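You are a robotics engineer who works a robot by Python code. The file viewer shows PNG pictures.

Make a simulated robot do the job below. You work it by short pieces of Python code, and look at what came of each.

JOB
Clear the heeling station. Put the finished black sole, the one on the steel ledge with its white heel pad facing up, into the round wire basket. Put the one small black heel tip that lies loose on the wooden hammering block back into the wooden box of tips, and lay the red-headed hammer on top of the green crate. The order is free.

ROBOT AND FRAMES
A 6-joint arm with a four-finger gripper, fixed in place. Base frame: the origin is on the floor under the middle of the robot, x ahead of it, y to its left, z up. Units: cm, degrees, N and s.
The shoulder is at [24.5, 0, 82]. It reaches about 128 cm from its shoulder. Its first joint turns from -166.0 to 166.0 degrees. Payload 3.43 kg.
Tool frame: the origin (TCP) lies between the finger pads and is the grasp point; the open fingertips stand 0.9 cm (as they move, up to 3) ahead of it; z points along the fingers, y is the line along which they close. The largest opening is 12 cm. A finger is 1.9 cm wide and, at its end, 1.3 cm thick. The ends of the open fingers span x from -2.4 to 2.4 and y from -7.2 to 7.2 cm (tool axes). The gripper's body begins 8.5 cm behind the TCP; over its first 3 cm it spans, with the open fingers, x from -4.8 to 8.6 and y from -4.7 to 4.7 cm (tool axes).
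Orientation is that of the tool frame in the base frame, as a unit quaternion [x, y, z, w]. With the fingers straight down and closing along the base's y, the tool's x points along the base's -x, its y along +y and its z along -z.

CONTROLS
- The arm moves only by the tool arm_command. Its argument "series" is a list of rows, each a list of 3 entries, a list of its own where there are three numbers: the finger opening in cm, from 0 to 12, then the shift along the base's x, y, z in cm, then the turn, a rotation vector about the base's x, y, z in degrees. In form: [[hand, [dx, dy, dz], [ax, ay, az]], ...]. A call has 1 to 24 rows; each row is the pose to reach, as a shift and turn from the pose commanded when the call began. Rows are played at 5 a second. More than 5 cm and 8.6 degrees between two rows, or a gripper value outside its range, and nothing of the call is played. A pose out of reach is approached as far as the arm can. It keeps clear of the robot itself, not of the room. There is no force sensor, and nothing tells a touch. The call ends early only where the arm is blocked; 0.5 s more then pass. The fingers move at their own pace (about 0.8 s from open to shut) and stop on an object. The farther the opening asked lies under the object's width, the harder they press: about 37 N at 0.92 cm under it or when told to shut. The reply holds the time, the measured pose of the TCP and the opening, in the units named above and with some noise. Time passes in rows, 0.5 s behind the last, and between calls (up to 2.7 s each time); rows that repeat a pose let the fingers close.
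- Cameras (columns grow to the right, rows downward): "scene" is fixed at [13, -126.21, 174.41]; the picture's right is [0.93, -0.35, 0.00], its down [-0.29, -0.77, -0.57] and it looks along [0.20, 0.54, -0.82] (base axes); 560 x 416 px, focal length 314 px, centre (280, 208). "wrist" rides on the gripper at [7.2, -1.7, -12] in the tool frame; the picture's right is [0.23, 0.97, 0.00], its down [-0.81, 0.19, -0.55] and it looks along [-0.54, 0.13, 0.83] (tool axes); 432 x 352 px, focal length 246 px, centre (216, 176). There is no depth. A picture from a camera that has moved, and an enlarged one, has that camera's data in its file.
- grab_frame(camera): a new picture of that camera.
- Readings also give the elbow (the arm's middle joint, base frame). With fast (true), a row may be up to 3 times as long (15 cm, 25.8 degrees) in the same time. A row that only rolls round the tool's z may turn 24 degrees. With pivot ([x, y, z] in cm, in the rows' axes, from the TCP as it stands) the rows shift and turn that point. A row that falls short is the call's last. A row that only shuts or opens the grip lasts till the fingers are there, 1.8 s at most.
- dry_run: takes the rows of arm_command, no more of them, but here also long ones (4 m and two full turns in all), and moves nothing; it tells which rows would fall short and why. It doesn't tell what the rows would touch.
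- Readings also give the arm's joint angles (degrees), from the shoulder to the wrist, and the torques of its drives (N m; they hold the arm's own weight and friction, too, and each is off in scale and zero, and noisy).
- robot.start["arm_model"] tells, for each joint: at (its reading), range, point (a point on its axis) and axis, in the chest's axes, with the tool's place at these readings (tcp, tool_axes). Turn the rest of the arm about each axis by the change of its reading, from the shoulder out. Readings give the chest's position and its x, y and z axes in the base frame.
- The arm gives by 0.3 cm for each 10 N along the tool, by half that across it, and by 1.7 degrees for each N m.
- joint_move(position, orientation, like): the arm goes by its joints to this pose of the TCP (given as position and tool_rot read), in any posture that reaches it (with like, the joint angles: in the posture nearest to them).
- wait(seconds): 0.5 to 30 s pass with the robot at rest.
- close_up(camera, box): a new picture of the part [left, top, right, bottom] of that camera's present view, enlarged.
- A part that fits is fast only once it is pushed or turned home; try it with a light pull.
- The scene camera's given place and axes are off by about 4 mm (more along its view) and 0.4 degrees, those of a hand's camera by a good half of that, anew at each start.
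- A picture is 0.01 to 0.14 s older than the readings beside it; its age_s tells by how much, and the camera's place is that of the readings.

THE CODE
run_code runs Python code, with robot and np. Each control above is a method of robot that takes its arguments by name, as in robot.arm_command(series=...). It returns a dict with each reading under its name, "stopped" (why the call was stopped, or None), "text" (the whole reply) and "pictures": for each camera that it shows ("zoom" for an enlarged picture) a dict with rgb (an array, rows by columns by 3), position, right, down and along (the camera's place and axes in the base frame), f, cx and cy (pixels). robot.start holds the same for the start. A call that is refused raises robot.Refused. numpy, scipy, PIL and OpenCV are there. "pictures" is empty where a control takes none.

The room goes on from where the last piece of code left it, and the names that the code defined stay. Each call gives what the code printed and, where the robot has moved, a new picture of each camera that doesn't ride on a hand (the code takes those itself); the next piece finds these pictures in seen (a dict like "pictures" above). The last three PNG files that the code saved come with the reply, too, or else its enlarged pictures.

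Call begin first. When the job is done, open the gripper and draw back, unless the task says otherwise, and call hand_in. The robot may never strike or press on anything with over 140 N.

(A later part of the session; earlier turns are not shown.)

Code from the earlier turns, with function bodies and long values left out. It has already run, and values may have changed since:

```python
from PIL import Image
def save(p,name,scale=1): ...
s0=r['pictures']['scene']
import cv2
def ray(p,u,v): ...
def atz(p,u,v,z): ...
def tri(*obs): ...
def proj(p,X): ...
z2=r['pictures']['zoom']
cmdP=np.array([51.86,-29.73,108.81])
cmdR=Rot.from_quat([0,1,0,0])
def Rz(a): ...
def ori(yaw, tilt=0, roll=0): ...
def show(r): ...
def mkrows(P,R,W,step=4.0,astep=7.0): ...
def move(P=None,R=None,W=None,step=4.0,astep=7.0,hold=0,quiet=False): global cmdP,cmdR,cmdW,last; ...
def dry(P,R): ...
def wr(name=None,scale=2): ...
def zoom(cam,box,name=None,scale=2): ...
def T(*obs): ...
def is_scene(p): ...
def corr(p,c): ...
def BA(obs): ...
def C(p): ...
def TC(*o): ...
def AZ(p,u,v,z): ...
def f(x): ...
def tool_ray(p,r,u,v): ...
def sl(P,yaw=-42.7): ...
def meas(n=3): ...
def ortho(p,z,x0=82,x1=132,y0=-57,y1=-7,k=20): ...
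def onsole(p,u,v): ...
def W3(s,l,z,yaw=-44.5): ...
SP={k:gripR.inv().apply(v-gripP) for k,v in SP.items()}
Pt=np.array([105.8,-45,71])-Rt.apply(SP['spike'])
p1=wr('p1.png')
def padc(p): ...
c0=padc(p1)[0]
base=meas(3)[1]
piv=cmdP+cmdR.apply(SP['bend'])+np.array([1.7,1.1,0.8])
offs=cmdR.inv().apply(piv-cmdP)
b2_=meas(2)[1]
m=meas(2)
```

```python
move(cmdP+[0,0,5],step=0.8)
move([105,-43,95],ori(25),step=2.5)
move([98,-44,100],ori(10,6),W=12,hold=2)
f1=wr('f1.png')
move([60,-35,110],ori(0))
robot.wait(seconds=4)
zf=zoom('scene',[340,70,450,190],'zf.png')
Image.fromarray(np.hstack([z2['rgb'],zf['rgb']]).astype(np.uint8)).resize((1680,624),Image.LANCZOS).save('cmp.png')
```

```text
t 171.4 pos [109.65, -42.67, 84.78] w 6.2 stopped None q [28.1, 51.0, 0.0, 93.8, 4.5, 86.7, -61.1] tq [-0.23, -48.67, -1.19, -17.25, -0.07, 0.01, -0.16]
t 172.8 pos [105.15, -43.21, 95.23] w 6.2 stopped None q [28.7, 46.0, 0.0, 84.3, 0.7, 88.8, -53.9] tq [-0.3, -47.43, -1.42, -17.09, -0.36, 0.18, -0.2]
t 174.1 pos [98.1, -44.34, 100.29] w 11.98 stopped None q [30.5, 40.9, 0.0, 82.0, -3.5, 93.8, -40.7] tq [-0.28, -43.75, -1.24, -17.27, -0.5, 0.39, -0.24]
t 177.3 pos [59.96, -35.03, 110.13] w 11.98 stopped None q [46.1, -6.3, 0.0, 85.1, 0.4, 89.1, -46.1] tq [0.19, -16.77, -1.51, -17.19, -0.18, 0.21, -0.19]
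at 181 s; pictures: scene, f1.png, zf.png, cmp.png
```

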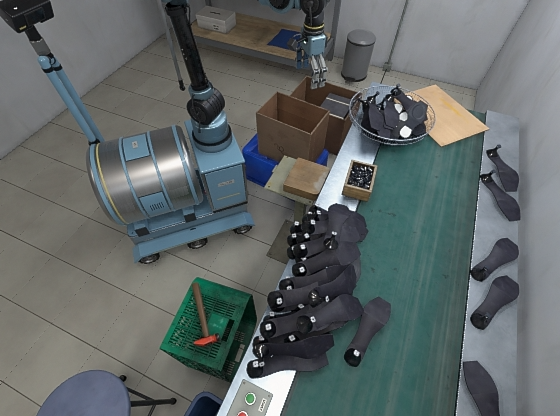

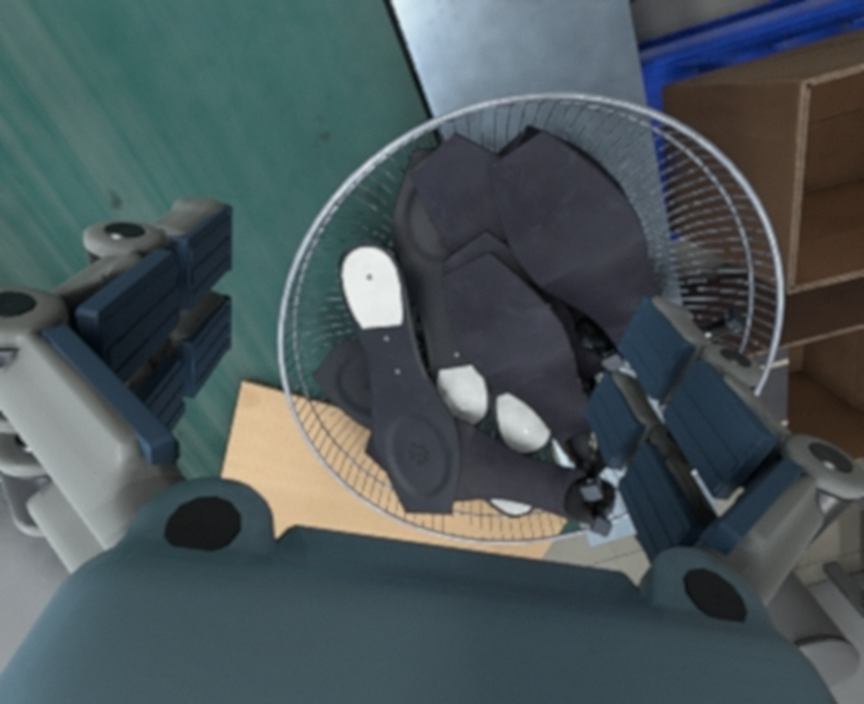

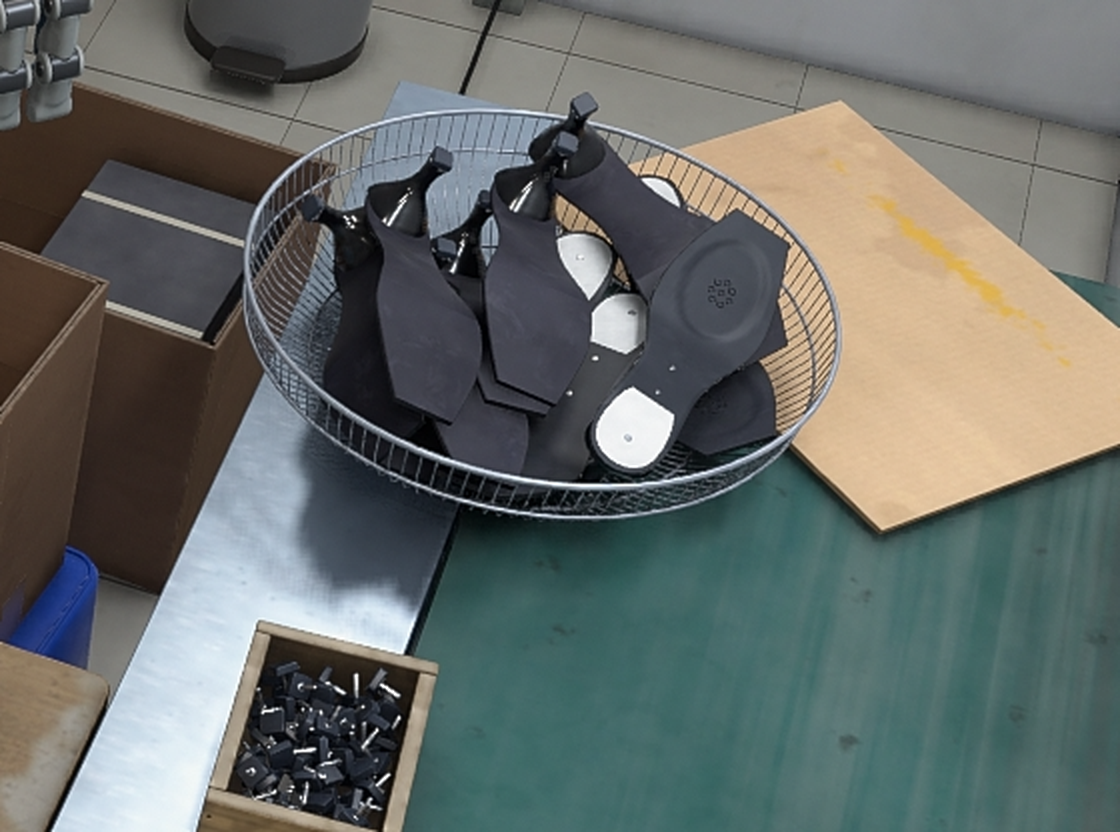

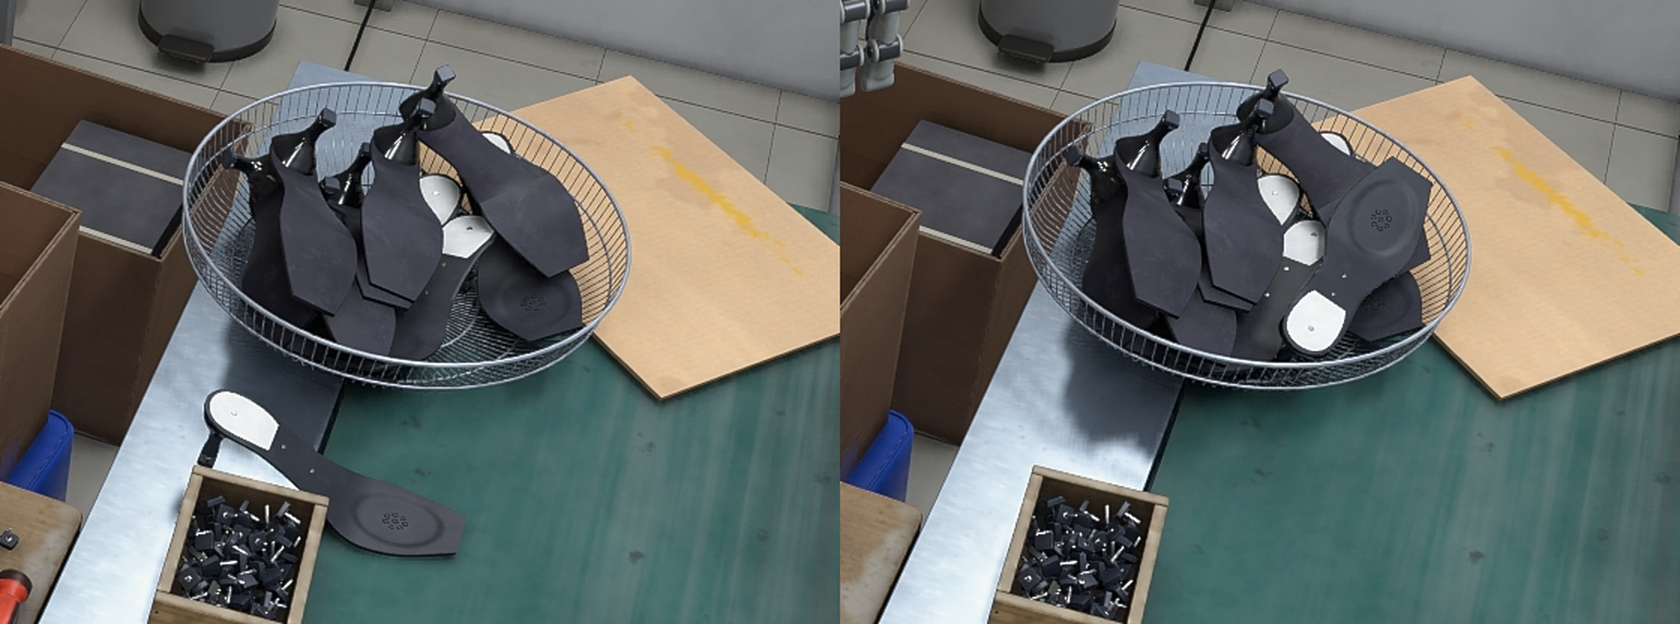

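```python
for n,o in {'pad':((f1,369,277),(zf,628,438)),'n2':((f1,397,371),(zf,672,368)),'flower':((f1,419,454),(zf,722,293)),'toe1':((f1,406,511),(zf,788,243)),'toe2':((f1,452,512),(zf,738,209))}.items():
    q=TC(*o); print(n,q,'r',np.hypot(q[0][0]-107.2,q[0][1]+31.3).round(1))
robot.wait(seconds=8)
zf2=zoom('scene',[340,70,450,190])
print('change',np.abs(cv2.blur(zf2['rgb'].astype('f4'),(7,7))-cv2.blur(zf['rgb'].astype('f4'),(7,7))).max())
zb3=zoom('scene',[335,150,390,205],'zb3.png')
zc=zoom('scene',[150,265,280,390],'zc.png')
s9=robot.grab_frame(camera='scene')['pictures']['scene']
Image.fromarray(np.hstack([s0['rgb'],s9['rgb']]).astype(np.uint8)).resize((1680,624),Image.LANCZOS).save('cmp.png')
```

```text
pad (array([105.02, -45.84,  77.45]), [0.06, 0.06]) r 14.7
n2 (array([111.87, -40.91,  77.29]), [0.08, 0.08]) r 10.7
flower (array([118.9 , -36.08,  77.88]), [0.01, 0.01]) r 12.6
toe1 (array([123.65, -35.41,  80.22]), [0.03, 0.03]) r 17.0
toe2 (array([121.62, -31.88,  80.99]), [0.12, 0.12]) r 14.4
change 1.2040787
at 189 s; pictures: scene, zb3.png, zc.png, cmp.png
```

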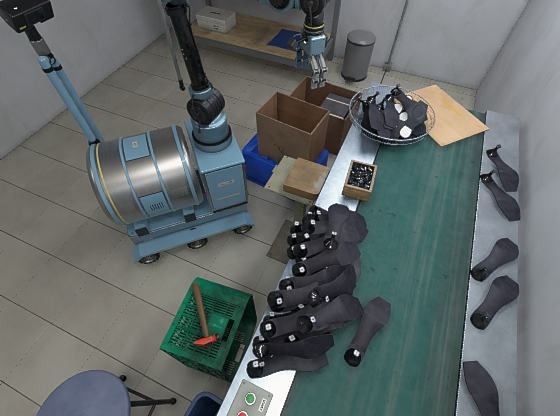

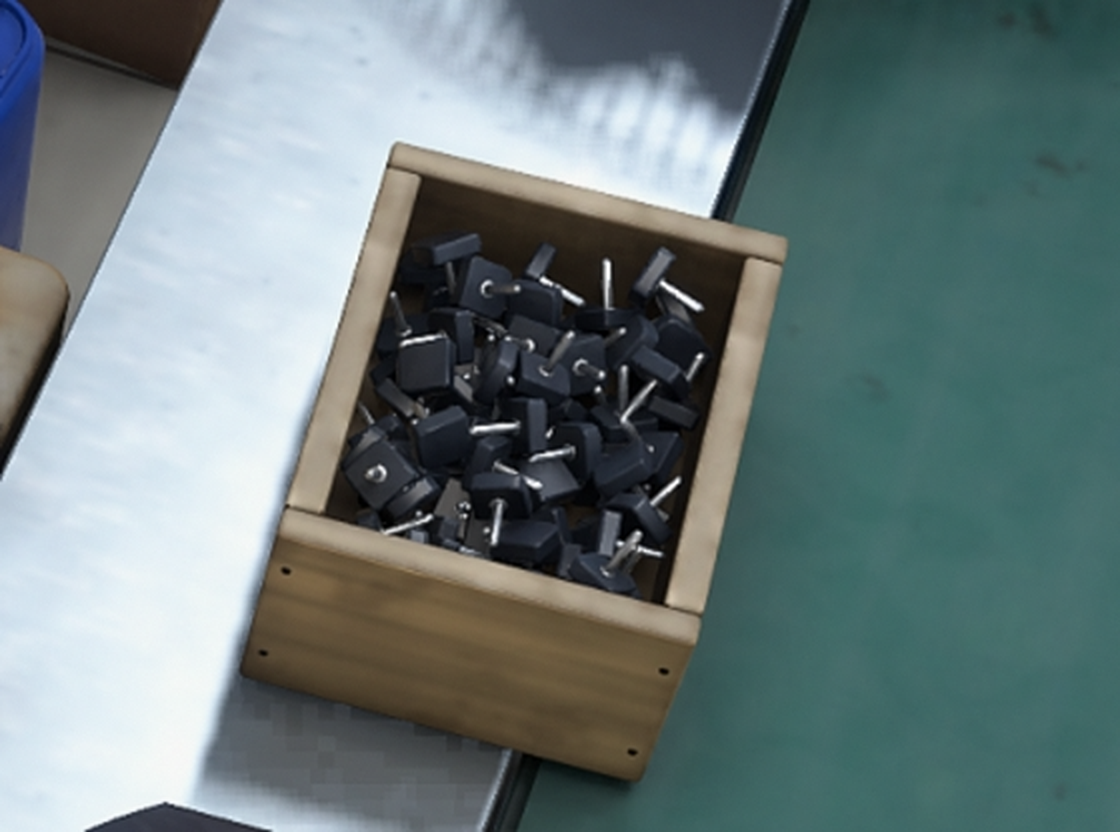

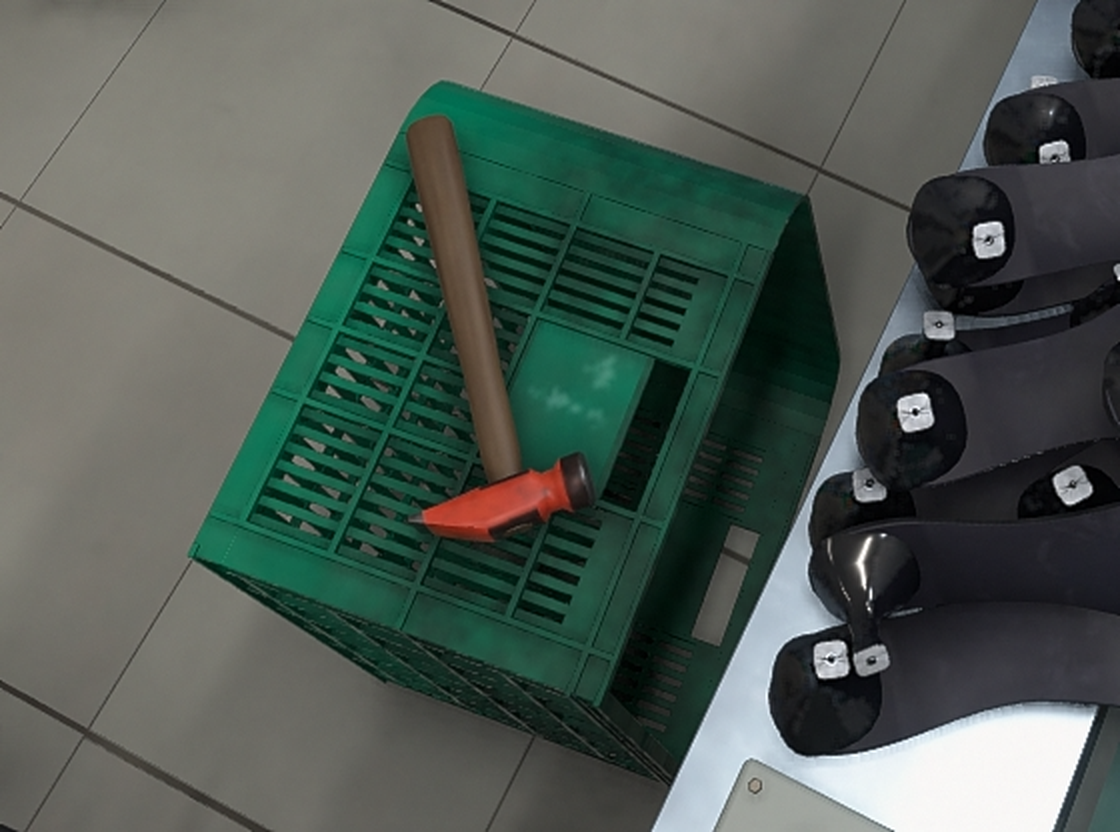

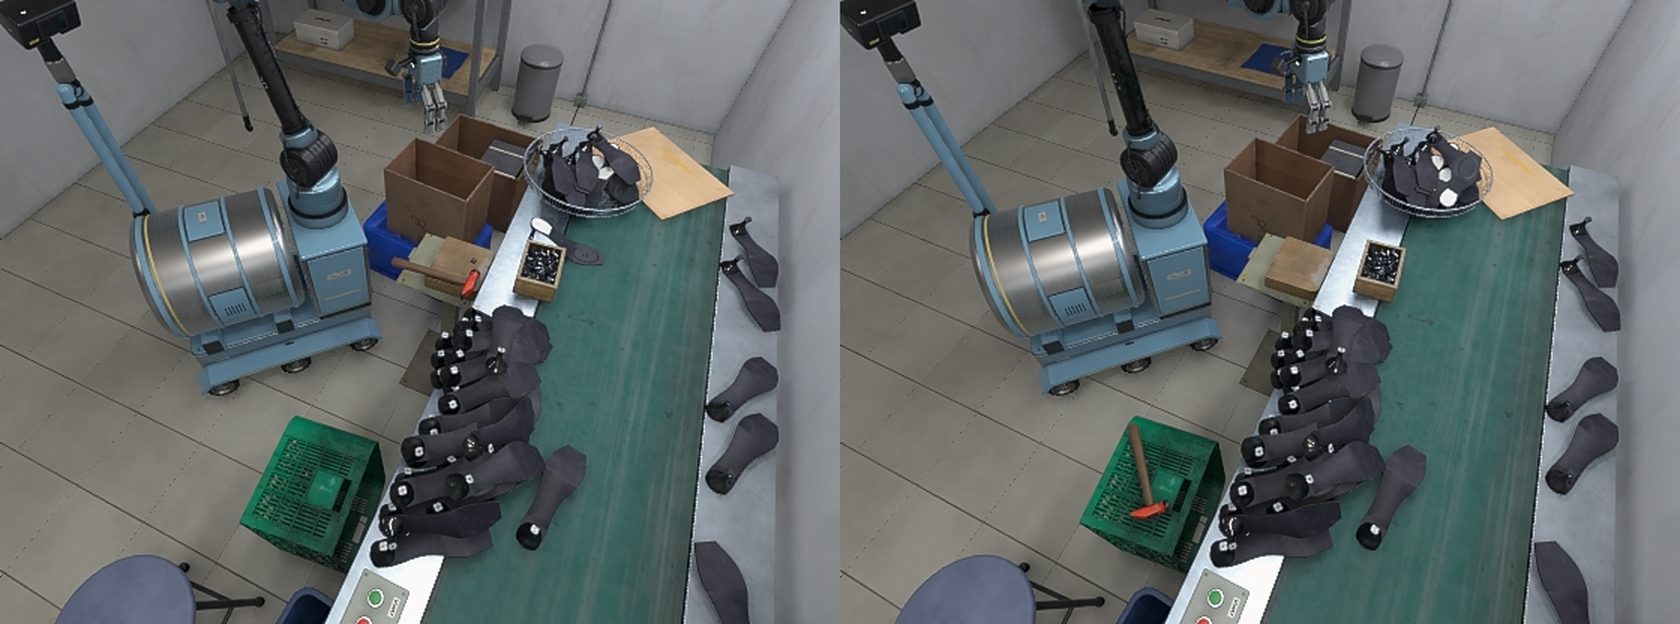

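Request:
hand_in()

```text
Handed in.
```

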